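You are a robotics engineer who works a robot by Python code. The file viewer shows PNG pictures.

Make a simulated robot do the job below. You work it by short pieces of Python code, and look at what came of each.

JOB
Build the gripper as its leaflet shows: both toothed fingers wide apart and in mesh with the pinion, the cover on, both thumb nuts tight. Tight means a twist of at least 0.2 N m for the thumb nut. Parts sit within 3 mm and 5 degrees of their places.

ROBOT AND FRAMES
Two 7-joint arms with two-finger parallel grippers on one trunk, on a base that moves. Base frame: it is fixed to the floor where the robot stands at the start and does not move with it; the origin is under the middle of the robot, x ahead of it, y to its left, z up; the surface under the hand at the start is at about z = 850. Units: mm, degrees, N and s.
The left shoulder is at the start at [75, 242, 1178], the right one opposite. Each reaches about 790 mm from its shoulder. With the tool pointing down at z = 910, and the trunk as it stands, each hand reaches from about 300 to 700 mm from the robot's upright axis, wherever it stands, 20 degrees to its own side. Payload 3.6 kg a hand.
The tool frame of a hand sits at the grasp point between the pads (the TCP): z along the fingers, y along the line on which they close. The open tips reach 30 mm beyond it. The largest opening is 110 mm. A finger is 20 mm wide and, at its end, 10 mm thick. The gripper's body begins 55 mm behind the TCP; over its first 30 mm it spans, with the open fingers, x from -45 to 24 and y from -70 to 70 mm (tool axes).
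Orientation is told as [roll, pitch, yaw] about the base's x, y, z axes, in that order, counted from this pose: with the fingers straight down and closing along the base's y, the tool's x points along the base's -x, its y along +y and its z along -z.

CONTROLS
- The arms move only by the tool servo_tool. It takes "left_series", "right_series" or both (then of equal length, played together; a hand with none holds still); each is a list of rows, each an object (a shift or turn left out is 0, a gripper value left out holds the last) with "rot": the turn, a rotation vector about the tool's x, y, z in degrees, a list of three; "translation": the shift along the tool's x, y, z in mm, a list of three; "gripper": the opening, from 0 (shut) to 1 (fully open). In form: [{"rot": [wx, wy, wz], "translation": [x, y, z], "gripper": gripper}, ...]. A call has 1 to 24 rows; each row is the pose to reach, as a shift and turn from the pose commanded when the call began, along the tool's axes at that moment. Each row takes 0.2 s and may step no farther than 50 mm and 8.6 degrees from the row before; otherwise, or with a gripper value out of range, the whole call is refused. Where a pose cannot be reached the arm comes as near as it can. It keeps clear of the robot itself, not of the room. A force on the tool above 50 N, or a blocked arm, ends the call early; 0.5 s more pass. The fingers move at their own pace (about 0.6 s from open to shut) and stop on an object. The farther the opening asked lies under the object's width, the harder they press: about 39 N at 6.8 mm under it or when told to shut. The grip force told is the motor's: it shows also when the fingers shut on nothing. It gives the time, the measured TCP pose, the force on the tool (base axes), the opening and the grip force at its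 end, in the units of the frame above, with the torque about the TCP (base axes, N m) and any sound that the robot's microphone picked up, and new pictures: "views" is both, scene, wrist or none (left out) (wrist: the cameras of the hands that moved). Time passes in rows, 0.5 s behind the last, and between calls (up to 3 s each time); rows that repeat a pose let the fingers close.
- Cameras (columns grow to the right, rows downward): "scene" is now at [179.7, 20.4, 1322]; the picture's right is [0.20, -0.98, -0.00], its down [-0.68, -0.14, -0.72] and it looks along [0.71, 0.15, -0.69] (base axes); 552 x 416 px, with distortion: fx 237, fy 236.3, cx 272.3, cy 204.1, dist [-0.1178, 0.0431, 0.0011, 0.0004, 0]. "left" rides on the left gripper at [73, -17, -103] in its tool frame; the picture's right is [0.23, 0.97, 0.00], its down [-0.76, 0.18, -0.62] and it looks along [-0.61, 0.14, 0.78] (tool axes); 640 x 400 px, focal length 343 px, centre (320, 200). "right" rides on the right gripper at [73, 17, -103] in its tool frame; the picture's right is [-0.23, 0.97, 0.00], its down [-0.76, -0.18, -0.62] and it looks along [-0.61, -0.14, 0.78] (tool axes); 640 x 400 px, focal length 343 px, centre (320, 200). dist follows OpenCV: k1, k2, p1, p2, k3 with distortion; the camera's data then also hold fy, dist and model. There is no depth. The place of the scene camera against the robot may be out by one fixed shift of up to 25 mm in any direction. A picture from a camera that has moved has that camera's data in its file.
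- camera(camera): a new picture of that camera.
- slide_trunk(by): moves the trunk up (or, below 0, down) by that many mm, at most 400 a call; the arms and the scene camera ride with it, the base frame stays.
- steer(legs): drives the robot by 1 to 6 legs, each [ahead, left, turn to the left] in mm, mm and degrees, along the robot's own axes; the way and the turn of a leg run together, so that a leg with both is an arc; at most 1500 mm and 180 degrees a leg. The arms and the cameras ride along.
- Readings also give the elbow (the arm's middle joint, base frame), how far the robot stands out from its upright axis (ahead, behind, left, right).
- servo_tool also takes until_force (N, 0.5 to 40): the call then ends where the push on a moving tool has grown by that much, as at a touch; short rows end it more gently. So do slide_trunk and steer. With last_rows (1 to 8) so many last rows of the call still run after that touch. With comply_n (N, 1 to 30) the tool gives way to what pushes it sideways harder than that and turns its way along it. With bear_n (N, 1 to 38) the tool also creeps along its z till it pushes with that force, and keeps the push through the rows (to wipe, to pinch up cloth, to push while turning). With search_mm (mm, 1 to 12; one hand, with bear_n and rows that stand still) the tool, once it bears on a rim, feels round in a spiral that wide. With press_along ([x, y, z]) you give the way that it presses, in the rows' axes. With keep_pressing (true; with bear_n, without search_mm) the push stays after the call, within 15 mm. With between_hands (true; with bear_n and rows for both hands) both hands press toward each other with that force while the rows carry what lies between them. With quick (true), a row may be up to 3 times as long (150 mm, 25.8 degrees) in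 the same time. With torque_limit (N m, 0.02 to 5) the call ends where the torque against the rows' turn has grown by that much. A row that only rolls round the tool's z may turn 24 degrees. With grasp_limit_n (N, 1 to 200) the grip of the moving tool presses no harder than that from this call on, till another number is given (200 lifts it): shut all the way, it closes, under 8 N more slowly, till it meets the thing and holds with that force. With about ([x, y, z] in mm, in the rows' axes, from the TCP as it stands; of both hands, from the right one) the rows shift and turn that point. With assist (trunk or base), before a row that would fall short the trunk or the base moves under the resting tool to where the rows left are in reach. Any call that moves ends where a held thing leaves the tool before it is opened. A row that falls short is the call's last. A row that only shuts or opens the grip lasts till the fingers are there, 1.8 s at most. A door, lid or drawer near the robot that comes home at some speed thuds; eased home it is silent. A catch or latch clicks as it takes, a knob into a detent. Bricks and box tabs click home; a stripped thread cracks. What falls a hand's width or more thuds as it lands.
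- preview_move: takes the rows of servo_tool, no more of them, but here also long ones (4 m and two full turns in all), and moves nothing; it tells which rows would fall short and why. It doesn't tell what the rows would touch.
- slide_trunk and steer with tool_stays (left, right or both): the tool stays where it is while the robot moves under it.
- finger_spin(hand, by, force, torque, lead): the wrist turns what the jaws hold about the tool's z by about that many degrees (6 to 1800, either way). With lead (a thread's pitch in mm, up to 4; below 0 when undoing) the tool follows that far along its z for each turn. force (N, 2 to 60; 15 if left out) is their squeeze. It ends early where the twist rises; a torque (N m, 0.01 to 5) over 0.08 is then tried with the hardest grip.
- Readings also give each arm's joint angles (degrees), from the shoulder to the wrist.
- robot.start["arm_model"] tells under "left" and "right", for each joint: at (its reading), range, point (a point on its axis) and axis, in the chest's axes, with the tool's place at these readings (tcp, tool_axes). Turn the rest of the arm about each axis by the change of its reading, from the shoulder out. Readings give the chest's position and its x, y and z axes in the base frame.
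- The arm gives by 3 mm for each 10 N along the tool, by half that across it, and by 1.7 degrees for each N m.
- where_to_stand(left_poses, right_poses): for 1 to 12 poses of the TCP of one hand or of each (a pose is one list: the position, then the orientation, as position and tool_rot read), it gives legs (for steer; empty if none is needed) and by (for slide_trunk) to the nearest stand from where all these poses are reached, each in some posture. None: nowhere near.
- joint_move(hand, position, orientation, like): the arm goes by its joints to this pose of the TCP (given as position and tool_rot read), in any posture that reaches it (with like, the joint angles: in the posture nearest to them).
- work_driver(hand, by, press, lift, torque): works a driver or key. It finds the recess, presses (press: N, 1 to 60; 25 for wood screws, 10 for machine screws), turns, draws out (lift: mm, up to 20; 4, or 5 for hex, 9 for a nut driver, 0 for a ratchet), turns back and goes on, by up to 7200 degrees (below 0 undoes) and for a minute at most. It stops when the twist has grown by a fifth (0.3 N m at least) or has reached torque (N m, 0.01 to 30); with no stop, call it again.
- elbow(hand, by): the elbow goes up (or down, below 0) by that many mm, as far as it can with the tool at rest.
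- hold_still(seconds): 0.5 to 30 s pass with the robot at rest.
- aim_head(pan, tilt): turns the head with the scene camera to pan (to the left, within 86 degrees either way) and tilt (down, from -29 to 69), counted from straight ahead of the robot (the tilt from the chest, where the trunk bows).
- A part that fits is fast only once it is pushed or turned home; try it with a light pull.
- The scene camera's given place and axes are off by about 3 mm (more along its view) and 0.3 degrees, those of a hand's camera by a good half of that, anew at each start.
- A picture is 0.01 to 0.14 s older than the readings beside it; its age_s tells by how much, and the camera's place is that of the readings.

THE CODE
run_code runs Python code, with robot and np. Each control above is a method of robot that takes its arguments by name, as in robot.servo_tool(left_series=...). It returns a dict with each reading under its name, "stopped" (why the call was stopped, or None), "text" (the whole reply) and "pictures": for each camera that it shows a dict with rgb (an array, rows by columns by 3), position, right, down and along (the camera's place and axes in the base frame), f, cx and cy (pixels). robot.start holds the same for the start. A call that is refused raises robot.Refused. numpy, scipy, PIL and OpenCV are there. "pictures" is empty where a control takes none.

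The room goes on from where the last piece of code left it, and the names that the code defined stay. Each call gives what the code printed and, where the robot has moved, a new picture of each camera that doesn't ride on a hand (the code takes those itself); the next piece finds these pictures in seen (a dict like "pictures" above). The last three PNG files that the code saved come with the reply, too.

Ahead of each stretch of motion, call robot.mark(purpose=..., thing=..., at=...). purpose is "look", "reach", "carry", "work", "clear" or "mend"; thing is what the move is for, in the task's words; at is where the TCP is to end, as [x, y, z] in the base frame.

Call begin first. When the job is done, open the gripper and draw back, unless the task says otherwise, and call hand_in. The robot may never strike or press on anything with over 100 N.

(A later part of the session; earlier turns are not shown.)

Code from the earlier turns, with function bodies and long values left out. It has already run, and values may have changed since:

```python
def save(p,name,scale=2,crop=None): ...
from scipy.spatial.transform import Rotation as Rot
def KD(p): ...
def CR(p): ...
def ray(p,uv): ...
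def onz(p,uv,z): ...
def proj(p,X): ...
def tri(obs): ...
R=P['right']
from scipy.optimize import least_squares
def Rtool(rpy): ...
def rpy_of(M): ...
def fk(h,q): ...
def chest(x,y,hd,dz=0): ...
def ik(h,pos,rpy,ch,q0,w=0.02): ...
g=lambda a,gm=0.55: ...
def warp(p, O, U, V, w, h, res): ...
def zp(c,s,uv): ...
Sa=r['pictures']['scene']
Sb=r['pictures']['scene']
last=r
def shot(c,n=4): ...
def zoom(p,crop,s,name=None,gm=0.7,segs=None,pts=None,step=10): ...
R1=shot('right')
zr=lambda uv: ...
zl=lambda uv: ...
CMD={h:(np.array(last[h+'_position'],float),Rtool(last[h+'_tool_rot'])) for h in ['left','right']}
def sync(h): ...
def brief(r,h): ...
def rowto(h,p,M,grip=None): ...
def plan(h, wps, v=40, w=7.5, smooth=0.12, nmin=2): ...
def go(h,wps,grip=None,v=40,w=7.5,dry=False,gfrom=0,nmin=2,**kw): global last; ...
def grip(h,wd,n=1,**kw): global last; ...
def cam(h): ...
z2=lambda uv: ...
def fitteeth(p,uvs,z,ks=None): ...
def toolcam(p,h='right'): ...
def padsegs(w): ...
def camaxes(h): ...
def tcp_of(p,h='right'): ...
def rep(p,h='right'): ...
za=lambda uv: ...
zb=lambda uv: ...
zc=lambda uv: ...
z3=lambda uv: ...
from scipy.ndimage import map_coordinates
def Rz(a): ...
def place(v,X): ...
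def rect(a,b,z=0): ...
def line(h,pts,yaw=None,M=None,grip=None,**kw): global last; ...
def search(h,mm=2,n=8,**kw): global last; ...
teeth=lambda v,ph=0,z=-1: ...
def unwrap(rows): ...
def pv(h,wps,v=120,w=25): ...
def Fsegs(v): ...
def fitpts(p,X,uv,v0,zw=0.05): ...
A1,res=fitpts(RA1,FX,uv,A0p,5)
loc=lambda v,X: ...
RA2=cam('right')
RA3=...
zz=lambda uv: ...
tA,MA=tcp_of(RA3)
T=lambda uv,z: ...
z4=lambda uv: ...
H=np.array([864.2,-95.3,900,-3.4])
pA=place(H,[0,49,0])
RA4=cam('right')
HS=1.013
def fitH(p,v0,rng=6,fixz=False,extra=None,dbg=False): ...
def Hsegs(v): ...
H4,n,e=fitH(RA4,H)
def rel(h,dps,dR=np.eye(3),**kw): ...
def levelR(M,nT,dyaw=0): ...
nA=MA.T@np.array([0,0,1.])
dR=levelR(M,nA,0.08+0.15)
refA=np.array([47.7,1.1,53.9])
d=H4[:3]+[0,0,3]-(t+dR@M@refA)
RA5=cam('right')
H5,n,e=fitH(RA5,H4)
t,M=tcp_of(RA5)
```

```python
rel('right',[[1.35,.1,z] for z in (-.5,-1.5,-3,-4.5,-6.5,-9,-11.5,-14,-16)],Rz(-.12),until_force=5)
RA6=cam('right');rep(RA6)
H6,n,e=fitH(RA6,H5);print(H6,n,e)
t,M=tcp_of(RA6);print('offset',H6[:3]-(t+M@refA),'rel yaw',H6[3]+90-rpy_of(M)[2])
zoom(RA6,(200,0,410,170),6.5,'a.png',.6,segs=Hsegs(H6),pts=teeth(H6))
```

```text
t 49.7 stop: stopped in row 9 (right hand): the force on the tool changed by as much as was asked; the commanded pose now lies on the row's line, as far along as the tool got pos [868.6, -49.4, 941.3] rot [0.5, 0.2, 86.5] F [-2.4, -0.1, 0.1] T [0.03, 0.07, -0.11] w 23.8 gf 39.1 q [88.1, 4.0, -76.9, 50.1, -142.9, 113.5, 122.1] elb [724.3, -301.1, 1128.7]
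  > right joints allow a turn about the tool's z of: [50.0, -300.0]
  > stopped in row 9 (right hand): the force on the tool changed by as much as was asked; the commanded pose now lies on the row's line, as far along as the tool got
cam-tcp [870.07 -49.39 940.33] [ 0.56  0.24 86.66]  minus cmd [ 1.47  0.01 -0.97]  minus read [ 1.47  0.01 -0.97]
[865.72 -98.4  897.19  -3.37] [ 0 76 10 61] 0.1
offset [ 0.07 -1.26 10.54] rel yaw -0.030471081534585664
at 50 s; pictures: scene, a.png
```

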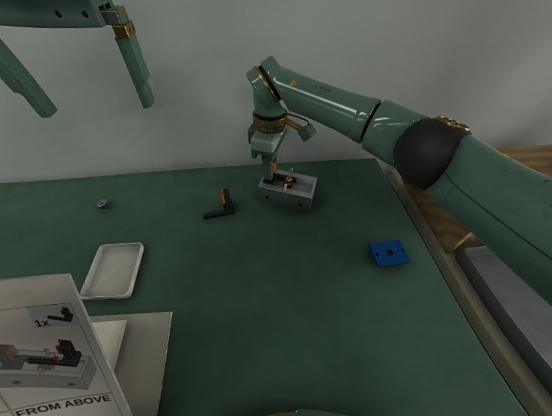

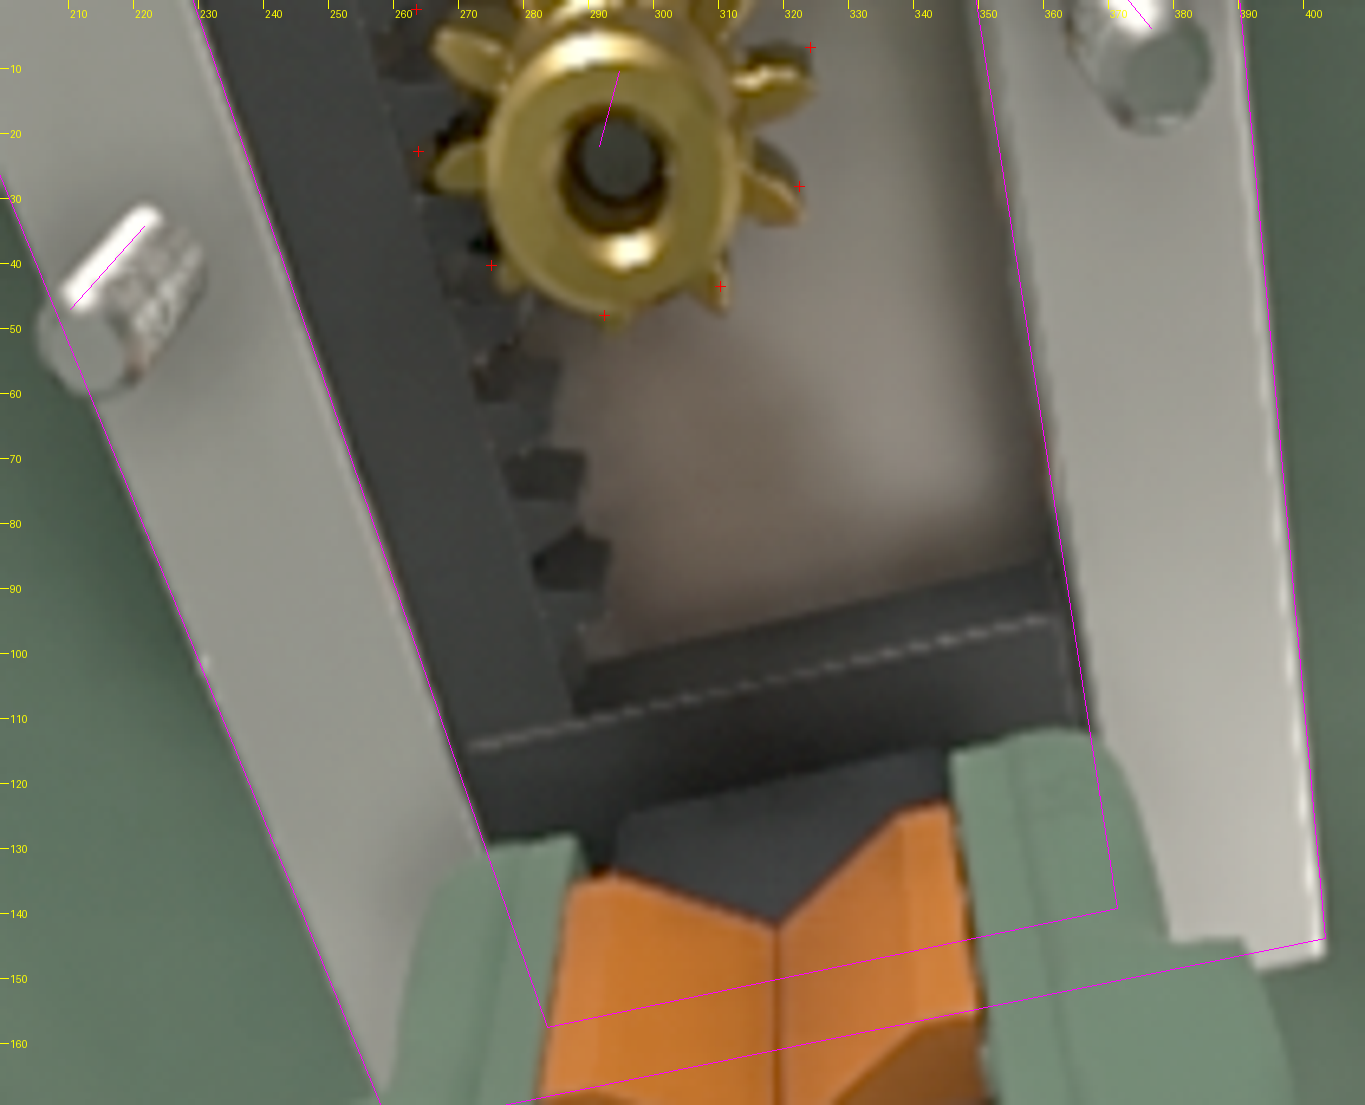

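```python
uv=[(850/2-.25,320/2-.25),(957/2-.25,252/2-.25),(1052/2-.25,378/2-.25),(886/2-.25,364/2-.25)]
B0,res=fitpts(RA4,[[0,-42.6,0],[0,0,0],[74.5,0,0],[23,-42.6,0]],uv,[771,14.4,860,117.7],5);print(B0,res.tolist())
gB=place(B0,[10.5,-21.3,0]);print(gB)
robot.mark(purpose='clear',thing='first toothed finger',at=[869,-49,995])
rel('right',[[0,0,z] for z in (0,0,1,14,36,54)],grip=48)
RA7=cam('right');H7,n,e=fitH(RA7,H5);print(H7,n,e)
zoom(RA7,(220,0,420,150),6.5,'a.png',.6,segs=Hsegs(H7))
CMD['right']=(np.array(last['right_position']),CMD['right'][1])
yb=B0[3]-180
wp=[([826,-9,996],192),([gB[0]+8,gB[1]-8,985],275),([gB[0],gB[1],952],yb)]
pv('right',wp,60,15)
```

```text
[774.07  13.61 859.99 117.16] [[0.1, 2.1], [0.8, -1.1], [0.1, 0.3], [-1.1, -1.1]]
[788.22  32.68 859.99]
t 51.7 stop: None pos [869.1, -50.9, 994.8] rot [0.5, 0.2, 86.5] F [-0.6, -1.6, 0.3] T [0.01, 0.04, -0.01] w 47.7 gf 0.1 q [95.2, 5.2, -80.3, 51.9, -137.6, 117.5, 121.5] elb [733.0, -303.5, 1163.1]
  > right joints allow a turn about the tool's z of: [60.0, -300.0]
[865.   -97.14 897.75  -3.37] [ 0 74 41 57] 0.1
16 every row is in reach
at 52 s; pictures: scene, a.png
```

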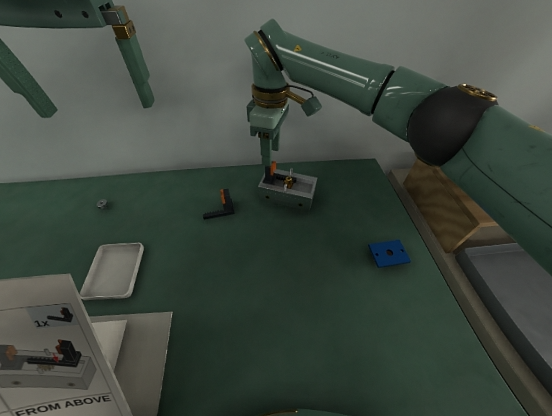

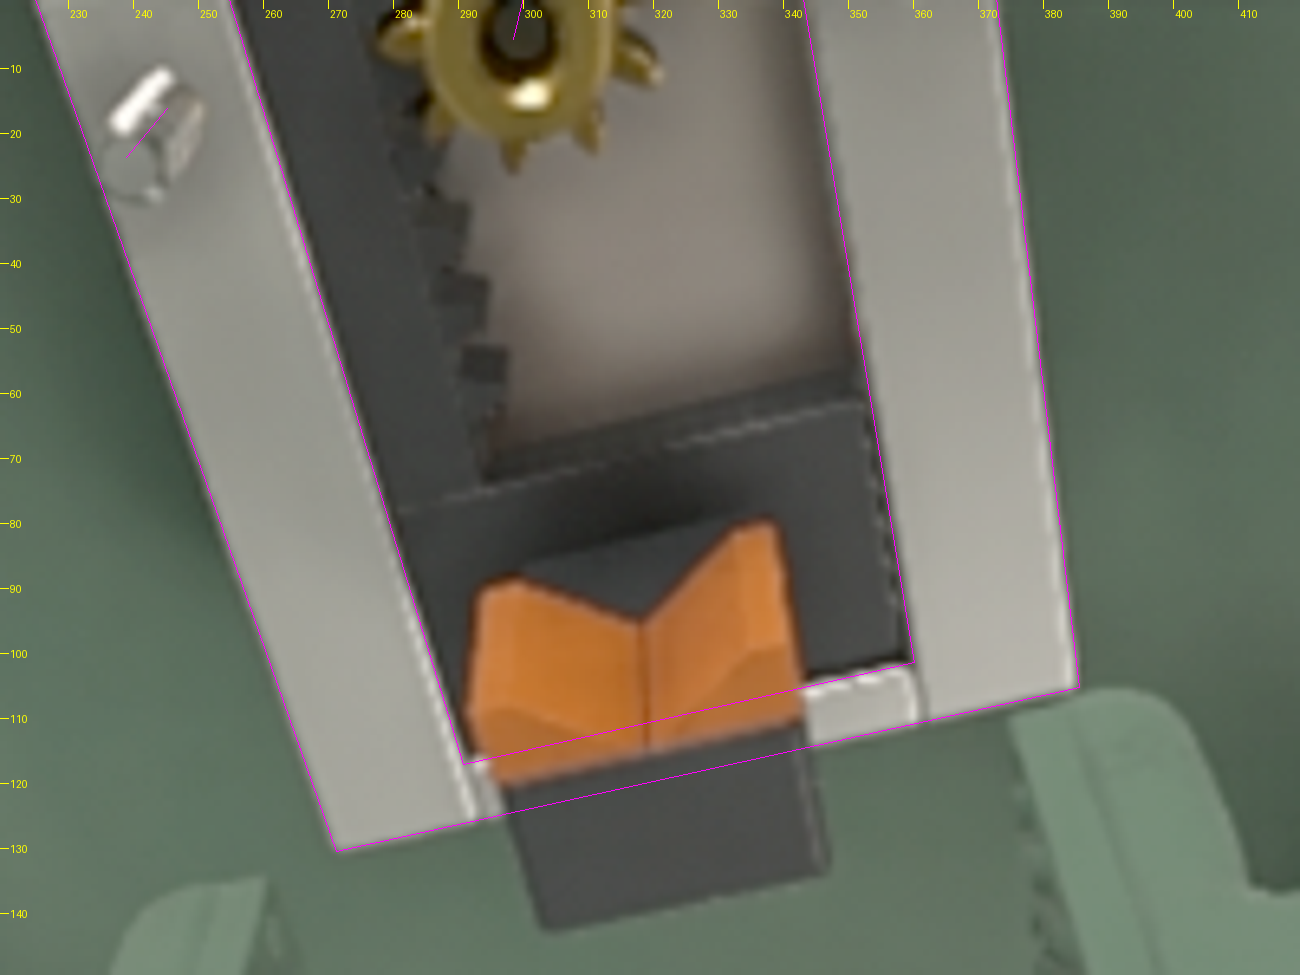

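```python
print('seam A in housing',[loc(H7,onz(RA7,zp((220,0),6.5,u),H7[2]-.5)) for u in [(400,512),(858,403)]])
robot.mark(purpose='reach',thing='second toothed finger',at=[788,33,905])
go('right',wp,w=10,quick=True)
RB1=cam('right');rep(RB1)
zoom(RB1,(200,0,440,200),5,'a.png',.55,segs=Fsegs(B0))
```

```text
seam A in housing [array([20.7 , 35.19, -0.5 ]), array([-20.67,  35.34,  -0.5 ])]
t 56.6 stop: None pos [787.9, 32.8, 952.3] rot [0.0, -0.2, -62.7] F [-0.1, -0.4, -0.5] T [0.0, 0.0, -0.03] w 47.7 gf 0.0 q [99.0, -8.5, -100.0, 48.1, -113.8, 99.6, -70.0] elb [696.6, -239.1, 1175.0]
  > right joints allow a turn about the tool's z of: [250.0, -100.0]
cam-tcp [788.29  33.95 951.83] [  0.05  -0.11 -62.82]  minus cmd [ 0.07  1.28 -0.17]  minus read [ 0.39  1.15 -0.47]
at 57 s; pictures: scene, a.png
```

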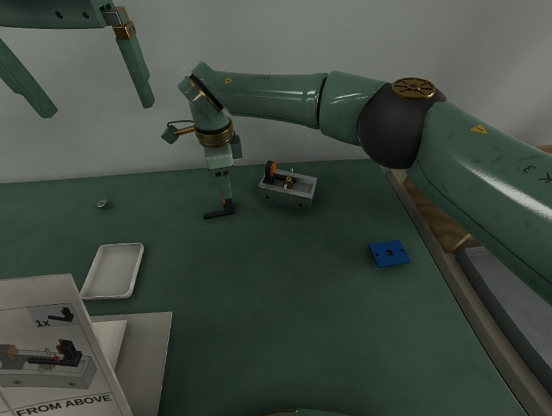

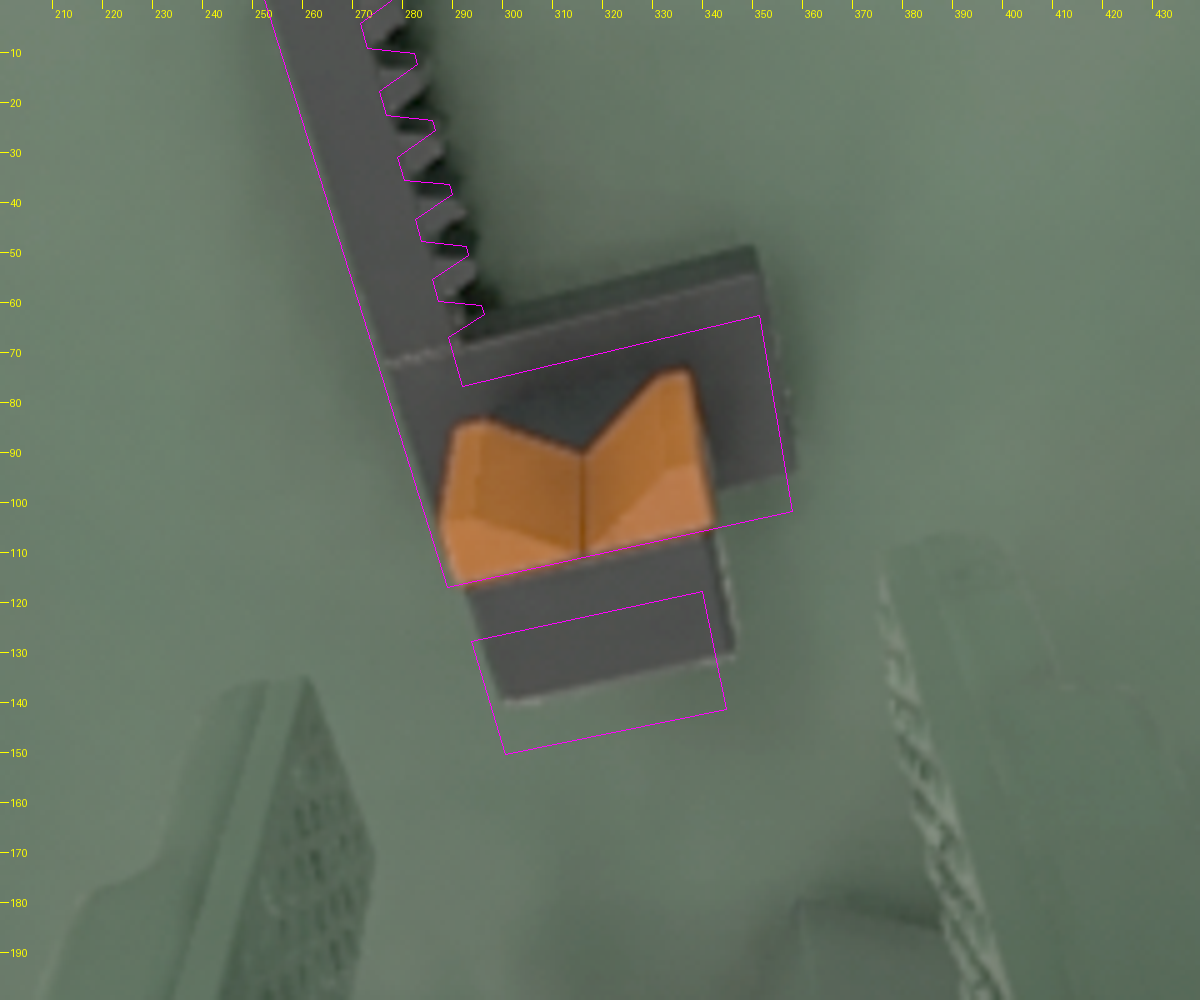

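```python
zz=lambda uv:zp((200,0),5,uv)
uv=[zz(u) for u in [(763,270),(799,471),(382,362),(500,707),(740,657),(461,589),(716,530)]]
FX2=[[22.6,-42.6,0],[0,-42.6,0],[22.6,0.4,0],[3,-9.7,48],[3,-32.8,48],[15.3,-9.7,48],[15.3,-32.8,48]]
B1,res=fitpts(RB1,FX2,uv,B0,5);print(B1,res.tolist(),loc(B1,onz(RB1,zz((270,0)),860)))
t,M=tcp_of(RB1)
d=place(B1,[10.3,-21.2,0])-(t+M@[0,1.0,0]);d[2]=905-t[2];dy=B1[3]-180-rpy_of(M)[2];print(d,dy)
rel('right',[d*[.7,.7,.2],d*[1,1,.6],d*[1,1,.9],d],Rz(dy),grip=40)
RB2=cam('right')
if not last['stopped']:
    grip('right',0)
    RB3=cam('right');rep(RB3)
    zoom(RB3,(220,0,400,230),6,'b.png',.55)
```

```text
[773.02  18.63 860.   117.35] [[0.5, -0.1], [-0.1, -0.7], [0.7, -0.0], [-0.0, -0.3], [-0.7, -0.3], [0.6, 0.1], [-0.8, 0.9]] [58.94  0.69 -0.  ]
[ -2.06   3.11 -46.83] 0.17557741464870702
t 57.7 stop: None pos [786.4, 37.8, 903.8] rot [0.1, -0.1, -62.9] F [0.5, 0.4, -0.3] T [0.03, 0.02, 0.0] w 39.7 gf 0.0 q [93.7, -10.7, -101.3, 43.8, -114.7, 95.0, -69.5] elb [687.9, -230.9, 1147.7]
  > right joints allow a turn about the tool's z of: [250.0, -100.0]
t 58.3 stop: None pos [787.5, 37.5, 905.9] rot [0.1, -0.1, -62.9] F [0.7, 0.9, 0.5] T [-0.01, -0.01, -0.02] w 23.5 gf 39.1 q [93.8, -10.6, -101.3, 43.9, -114.7, 95.1, -69.6] elb [692.3, -230.7, 1149.0]
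  > left_mean force: [-0.3, 0.1, -0.05]
  > right_mean force: [0.08, -0.06, 0.2]
  > right joints allow a turn about the tool's z of: [250.0, -100.0]
cam-tcp [786.86  37.39 904.64] [  0.02  -0.19 -62.87]  minus cmd [ 0.7   1.61 -0.53]  minus read [-0.64 -0.11 -1.26]
at 58 s; pictures: scene, b.png
```

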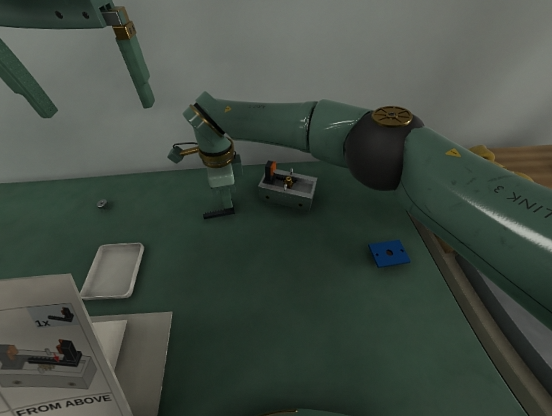

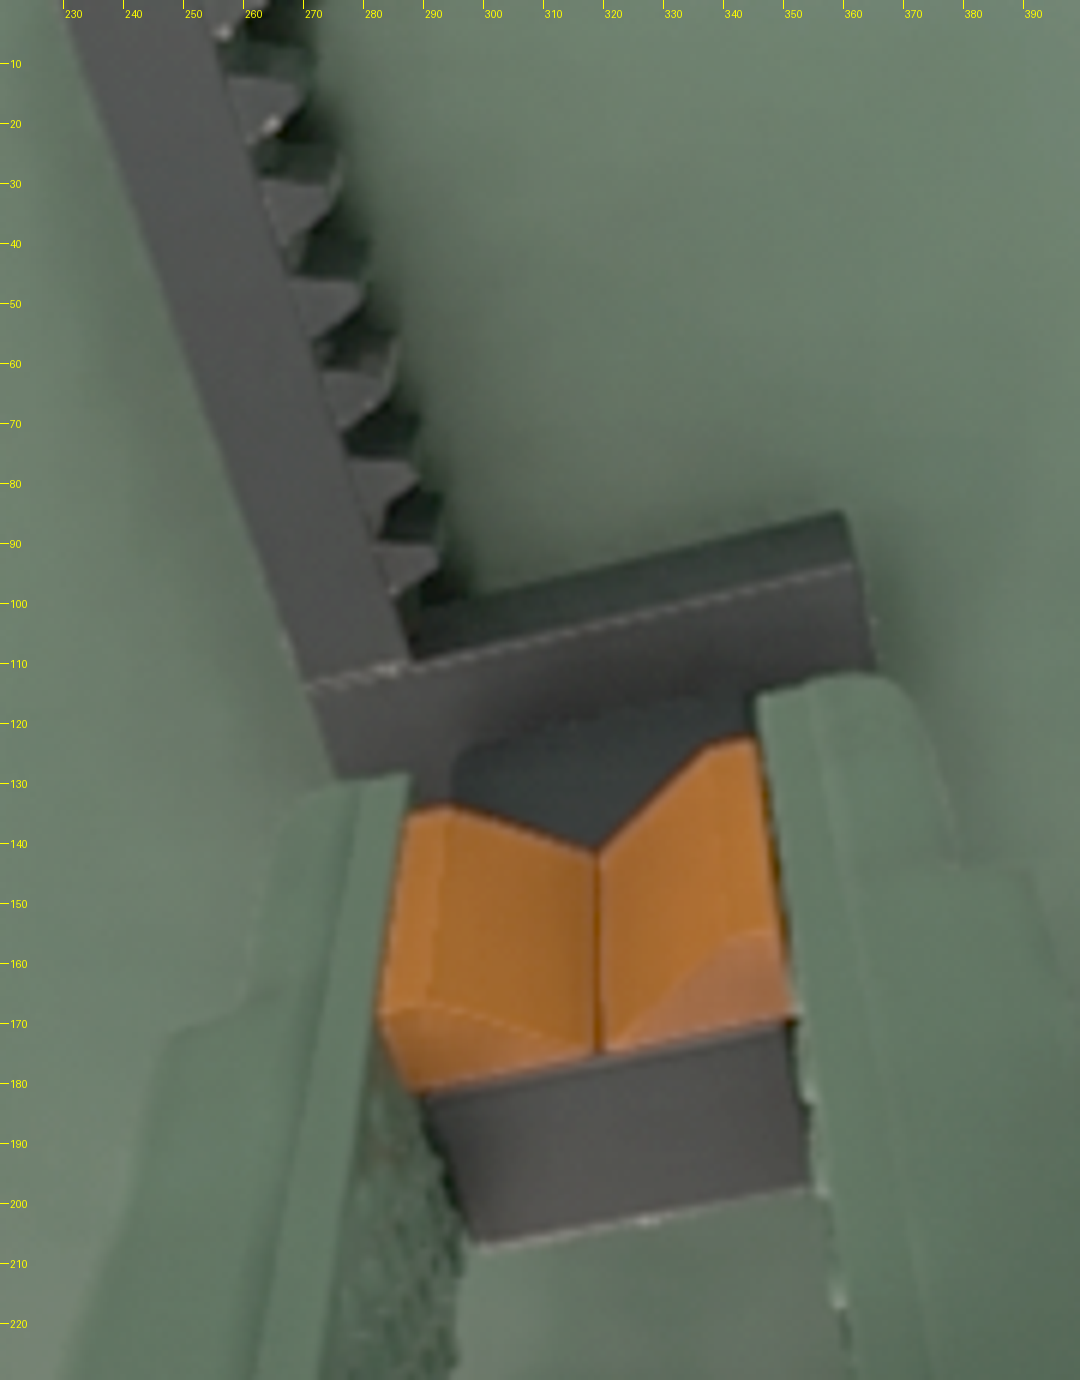

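```python
tB,MB=tcp_of(RB3);nB=MB.T@np.array([0,0,1.]);refB=np.array([47.85,1.0,53.9])
H=np.array([864.5,-96,898.5,-3.4]);pB=place(H,[0,-48,0]);print(pB)
robot.mark(purpose='carry',thing='second toothed finger',at=[861,-144,941])
go('right',[([786,33,950],-62.9),([808,-85,988],-80),([pB[0]-.5,pB[1],986],-93.4),([pB[0]-.5,pB[1],970],-93.4)])
RB4=cam('right');rep(RB4)
H4,n,e=fitH(RB4,H,rng=8);print(H4,n,e)
t,M=tcp_of(RB4);print('offset',H4[:3]-(t+M@refB),'rel yaw',H4[3]-90-rpy_of(M)[2])
zoom(RB4,(200,0,410,170),6.5,'a.png',.6,segs=Hsegs(H4),pts=teeth(H4))
```

```text
[ 861.65 -143.92  898.5 ]
t 60.3 stop: None pos [861.2, -142.7, 968.7] rot [0.1, 0.3, -93.3] F [-0.3, -1.4, -0.3] T [0.04, -0.01, 0.01] w 23.6 gf 39.0 q [101.8, 25.2, -98.5, 78.5, -116.8, 100.3, -43.3] elb [754.8, -412.3, 1191.6]
  > right joints allow a turn about the tool's z of: [230.0, -130.0]
cam-tcp [ 862.74 -143.9   969.4 ] [  0.07   0.22 -93.35]  minus cmd [ 1.58  0.02 -0.6 ]  minus read [ 1.54 -1.2   0.7 ]
[867.27 -95.77 898.81  -3.7 ] [10 58  0 66] 0.07
offset [  0.66   0.22 -16.87] rel yaw -0.34518360769061474
at 60 s; pictures: scene, a.png
```

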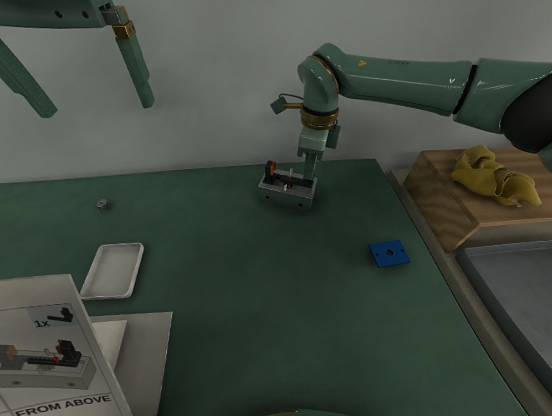

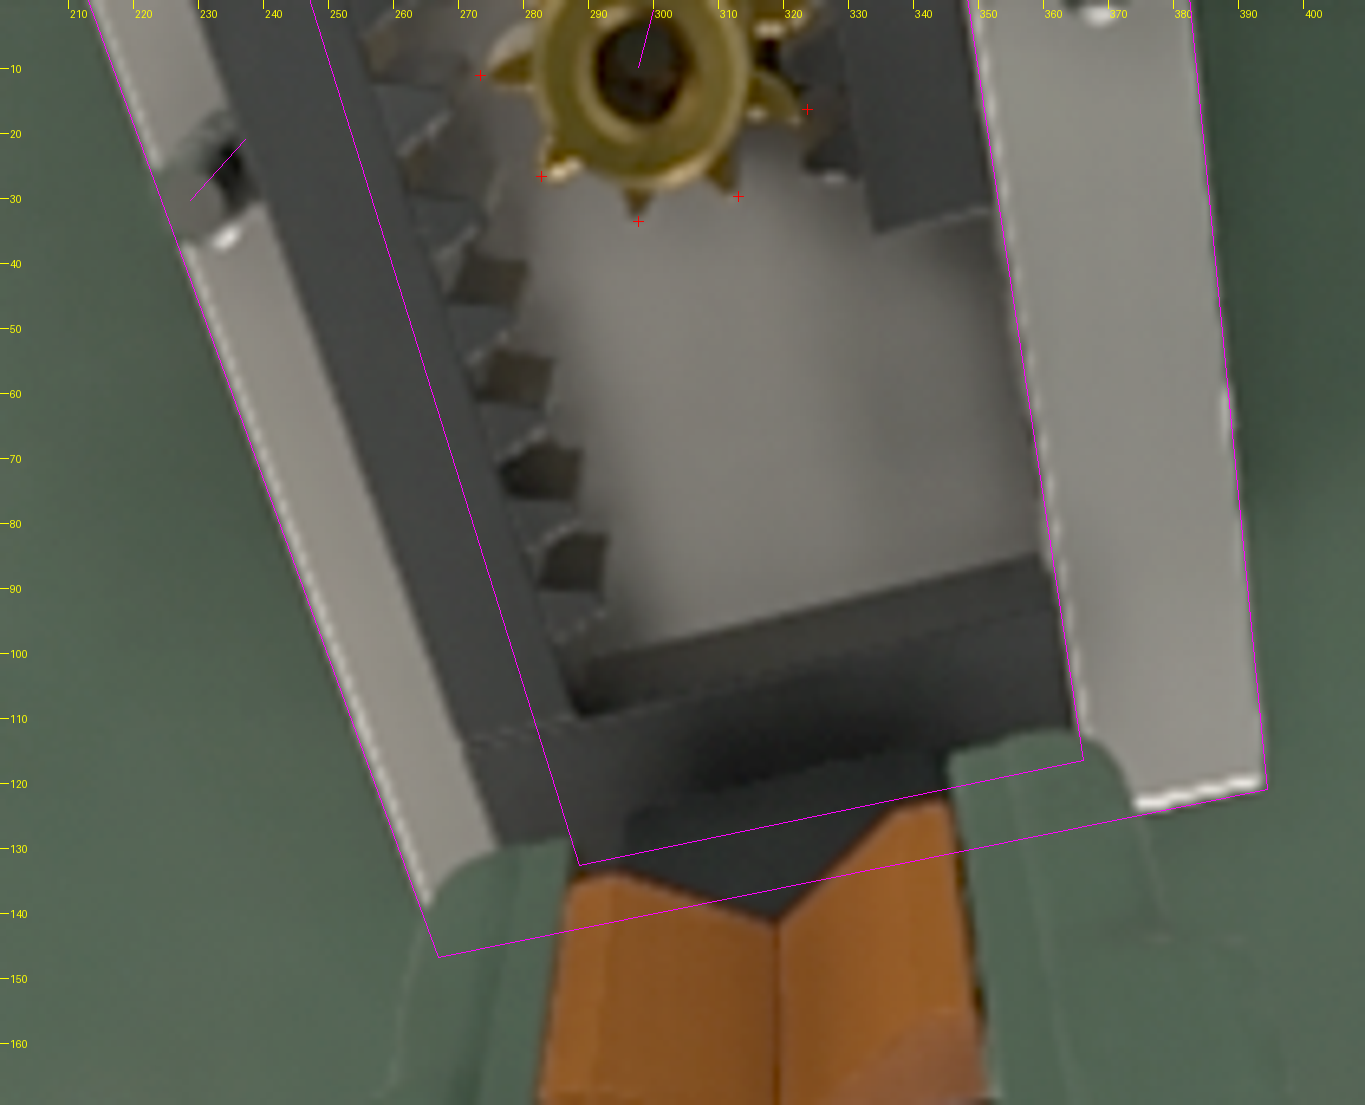

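```python
dR=levelR(M,nB,-0.25);print(np.degrees(Rot.from_matrix(dR).as_rotvec()))
d=H4[:3]+[0,0,3]-(t+dR@M@refB);print(d)
rel('right',[d*[.7,.7,.2],d*[1,1,.65],d],dR)
RB5=cam('right');rep(RB5)
H5,n,e=fitH(RB5,H4);print(H5,n,e)
t,M=tcp_of(RB5);off=H5[:3]-(t+M@refB);ry=H5[3]-90-rpy_of(M)[2];print('offset',off,'rel yaw',ry)
zoom(RB5,(200,0,410,170),6.5,'a.png',.6,segs=Hsegs(H5),pts=teeth(H5))
```

```text
[-0.41  0.07 -0.25]
[  0.52   0.62 -13.53]
t 61.3 stop: None pos [861.9, -143.0, 957.1] rot [0.2, -0.4, -93.8] F [-0.6, 0.0, -1.3] T [-0.01, -0.02, -0.01] w 23.6 gf 38.6 q [100.6, 24.5, -98.9, 77.6, -117.4, 99.4, -42.4] elb [756.5, -409.2, 1186.2]
  > right joints allow a turn about the tool's z of: [230.0, -130.0]
cam-tcp [ 862.79 -140.84  956.08] [  0.19  -0.34 -93.83]  minus cmd [ 1.11  2.45 -0.39]  minus read [ 0.89  2.16 -1.02]
[867.2  -94.45 897.91  -3.72] [10 61  0 68] 0.07
offset [ 0.06 -0.95 -3.99] rel yaw 0.11594002212520138
at 61 s; pictures: scene, a.png
```

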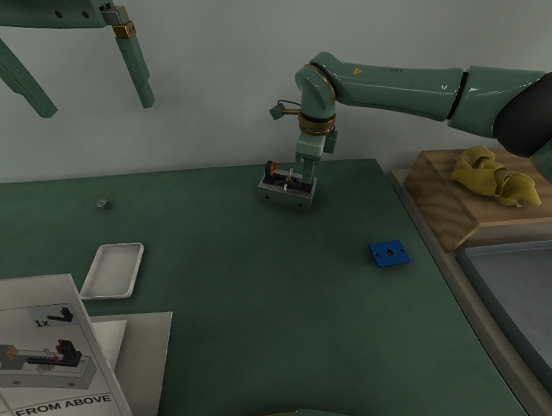

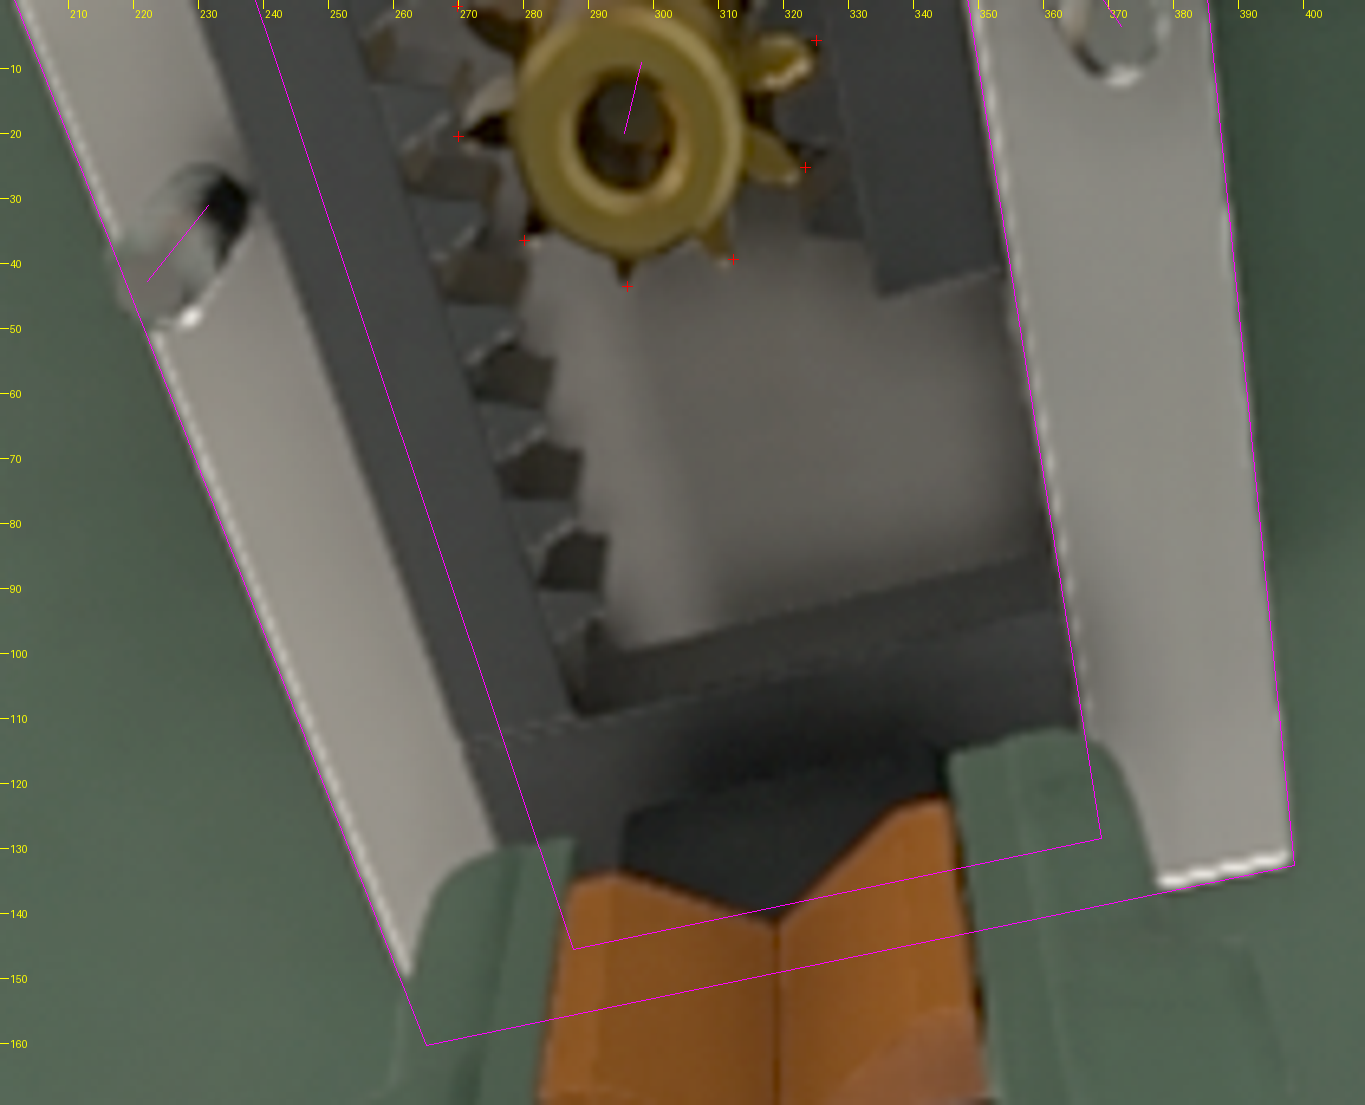

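```python
rel('right',[[0.1,-.8,z] for z in (-.7,-2,-3.5,-5,-7,-9.5,-12,-14.5,-17)],until_force=5)
RB6=cam('right');rep(RB6)
H6,n,e=fitH(RB6,H5);print(H6,n,e)
t,M=tcp_of(RB6);off=H6[:3]-(t+M@refB);ry=H6[3]-90-rpy_of(M)[2];print('offset',off,'rel yaw',ry)
zoom(RB6,(200,0,410,170),6.5,'a.png',.6,segs=Hsegs(H6))
```

```text
t 64.0 stop: stopped in row 9 (right hand): the force on the tool changed by as much as was asked; the commanded pose now lies on the row's line, as far along as the tool got pos [861.9, -142.5, 941.8] rot [0.3, -0.2, -93.9] F [1.1, -0.3, 0.0] T [0.03, -0.01, -0.05] w 23.6 gf 38.7 q [98.9, 24.5, -99.1, 77.5, -118.0, 97.7, -41.4] elb [754.9, -404.5, 1170.8]
  > right joints allow a turn about the tool's z of: [230.0, -130.0]
  > stopped in row 9 (right hand): the force on the tool changed by as much as was asked; the commanded pose now lies on the row's line, as far along as the tool got
cam-tcp [ 863.49 -142.66  940.51] [  0.37  -0.25 -93.93]  minus cmd [ 1.59 -0.16 -1.29]  minus read [ 1.59 -0.16 -1.29]
[868.03 -92.42 897.19  -3.61] [ 6 60  0 71] 0.09
offset [-0.07  2.82 10.78] rel yaw 0.32150445770048464
at 64 s; pictures: scene, a.png
```

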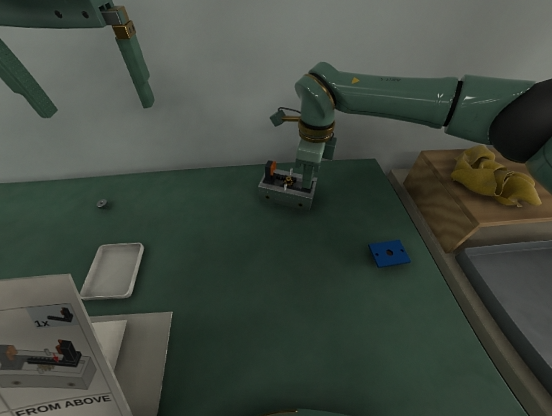

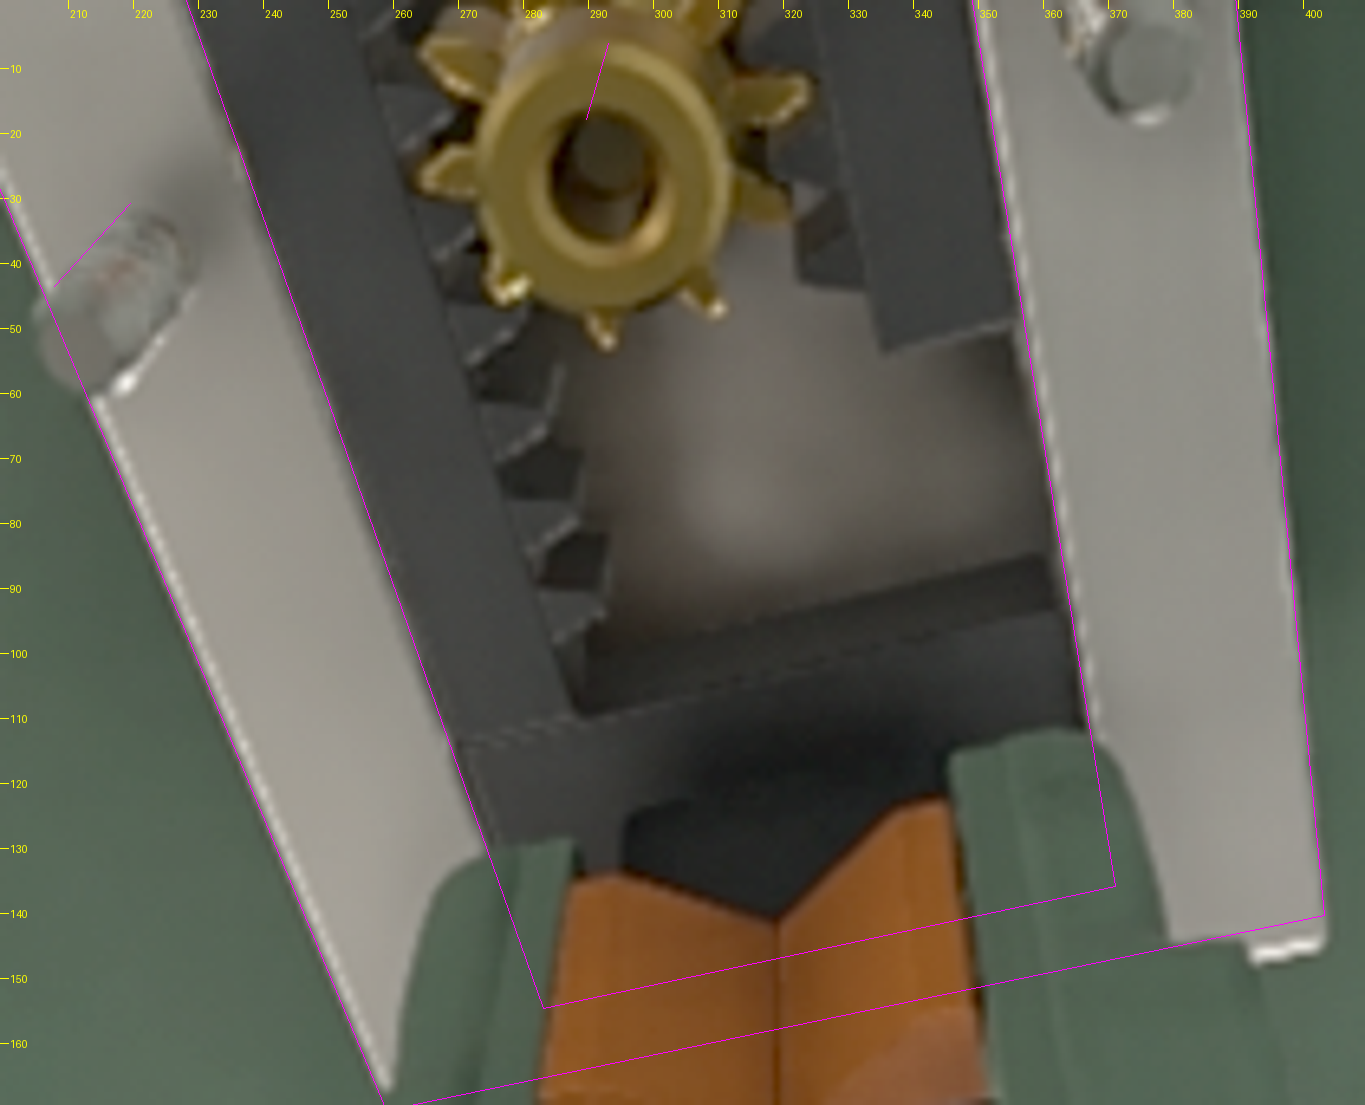

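```python
robot.mark(purpose='clear',thing='second toothed finger',at=[862,-142,996])
rel('right',[[0,0,z] for z in (0,0,1,14,36,54)],grip=48)
RB7=cam('right');H7b,n,e=fitH(RB7,H5);print(H7b,n,e)
zoom(RB7,(220,0,420,150),6.5,'a.png',.6,segs=Hsegs(H7b))
Sc=dict(Sb)
def f(o):
    Sc['position']=Sb['position']+o
    return np.r_[(proj(Sc,[[902,-271.6,872],[709.3,358.7,862.5],place(A1,[22,-21.3,48])])-[[356.7,190.2],[102.5,202.5],[291.5,317.5]]).ravel(),.02*(o-Rz(21.4)@[0,21,0])]
s=least_squares(f,[0,20,0.]);print(s.x,s.fun);f(s.x)
zz=lambda uv:zp((340,175),10,uv)
print(tri([(Sc,zz((285,690))),(R1,(269.5,9))]),tri([(Sc,zz((598,647))),(R1,(200.3,27))]))
print(tri([(Sc,zz((390,915))),(R,(283,233))]),tri([(Sc,zz((710,862))),(R,(247,251.5))]),tri([(R,(302,251)),(R1,(269.5,9))]))
for z in (866,870,874):
    X=np.array([onz(Sc,zz(u),z) for u in [(285,690),(598,647),(710,862),(390,915)]]);d=(X[0]+X[3]-X[1]-X[2])/2;e=(X[0]+X[1]-X[2]-X[3])/2
    print(z,X.mean(0),np.linalg.norm(d),np.linalg.norm(e),np.degrees(np.arctan2(d[1],d[0])),np.degrees(np.arctan2(e[1],e[0])))
zoom(Sa,(335,130,385,165),20,'b.png',.6)
```

```text
t 65.7 stop: None pos [860.4, -143.1, 996.0] rot [0.3, -0.2, -93.9] F [0.1, -0.6, -1.3] T [0.03, 0.01, 0.01] w 47.5 gf 0.0 q [105.1, 25.0, -98.7, 78.8, -115.7, 103.1, -43.6] elb [755.7, -412.4, 1207.6]
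  > right joints allow a turn about the tool's z of: [240.0, -130.0]
[867.79 -95.01 899.3   -3.74] [41 53  0 68] 0.06
[ 2.24 15.99 -7.07] [ 1.31  0.25 -0.98  2.08 -0.25 -1.52  0.2  -0.07 -0.14]
(array([ 749.59, -296.52,  868.13]), [array([0.5, 0.3]), array([1.1, 0.7])]) (array([ 774.95, -364.42,  870.71]), [array([0.2, 0.1]), array([0.4, 0.2])])
(array([ 705.58, -318.48,  859.26]), [array([-0.6, -0. ]), array([-0.6,  0.3])]) (array([ 734.15, -388.87,  857.32]), [array([-0.5,  0. ]), array([-0.5,  0.2])]) (array([ 750.58, -298.65,  859.93]), [array([ 0.1, -0. ]), array([-0.2, -0.1])])
866 [ 740.23 -341.25  866.  ] 74.28062890194764 53.47518400766074 111.29409615589505 22.038230307143923
870 [ 737.6  -339.56  870.  ] 73.6030816143508 52.98741261404528 111.29409615589515 22.03823030714395
874 [ 734.98 -337.86  874.  ] 72.925534326754 52.499641220429936 111.29409615589512 22.03823030714393
at 66 s; pictures: scene, a.png, b.png
```

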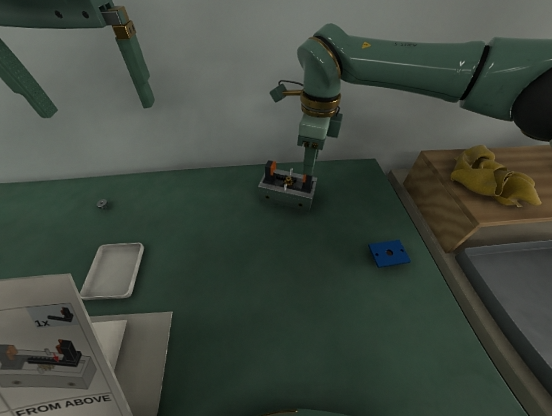

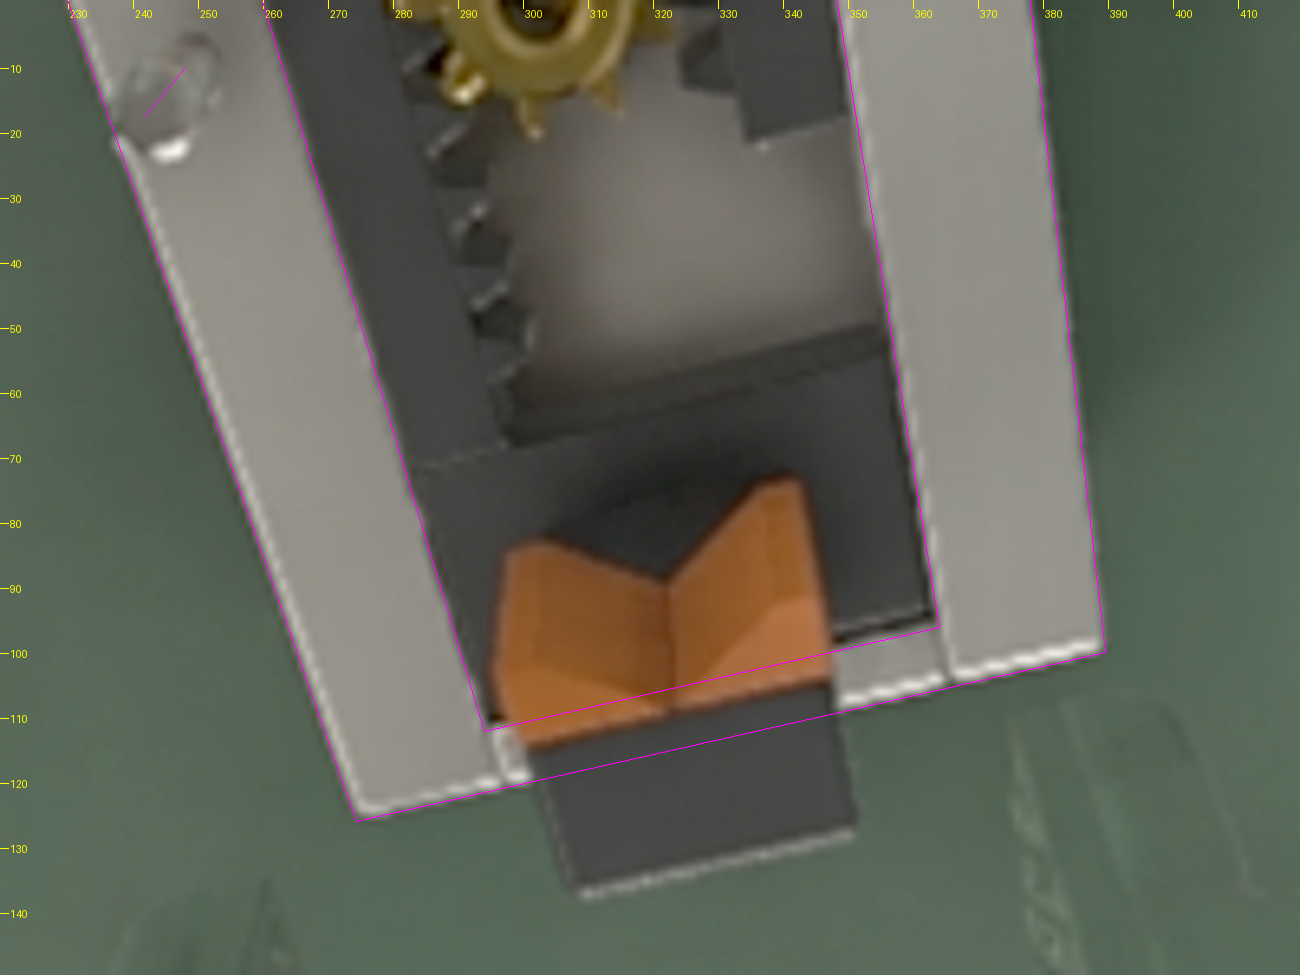

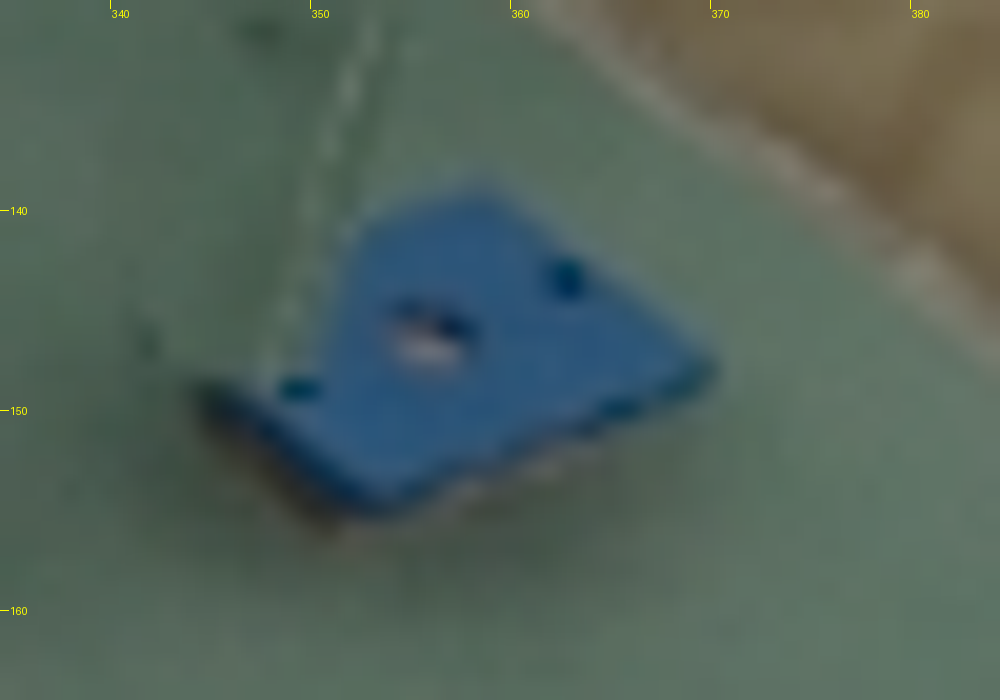

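```python
CMD['right']=(np.array(last['right_position']),CMD['right'][1])
wp=[([800,-245,990],-127),([740,-341,935],-158.5)]
pv('right',wp+[([740,-341,890],-158.5)],60,15)
robot.mark(purpose='reach',thing='cover',at=[740,-341,891])
go('right',wp,grip=96)
RC1=cam('right');rep(RC1)
zoom(RC1,(180,20,480,190),4.6,'a.png',.7)
```

```text
7 every row is in reach
t 68.1 stop: None pos [739.3, -340.9, 934.5] rot [-0.1, 0.4, -158.5] F [-0.7, -0.2, -0.3] T [-0.03, 0.02, -0.02] w 96.0 gf 0.0 q [92.2, 67.0, -94.1, 129.2, -129.8, 100.5, 31.8] elb [681.6, -622.5, 1157.8]
  > right joints allow a turn about the tool's z of: [170.0, -210.0]
cam-tcp [ 741.12 -340.05  933.57] [  -0.15    0.46 -158.5 ]  minus cmd [ 1.12  0.95 -1.43]  minus read [ 1.82  0.85 -0.93]
at 68 s; pictures: scene, a.png
```

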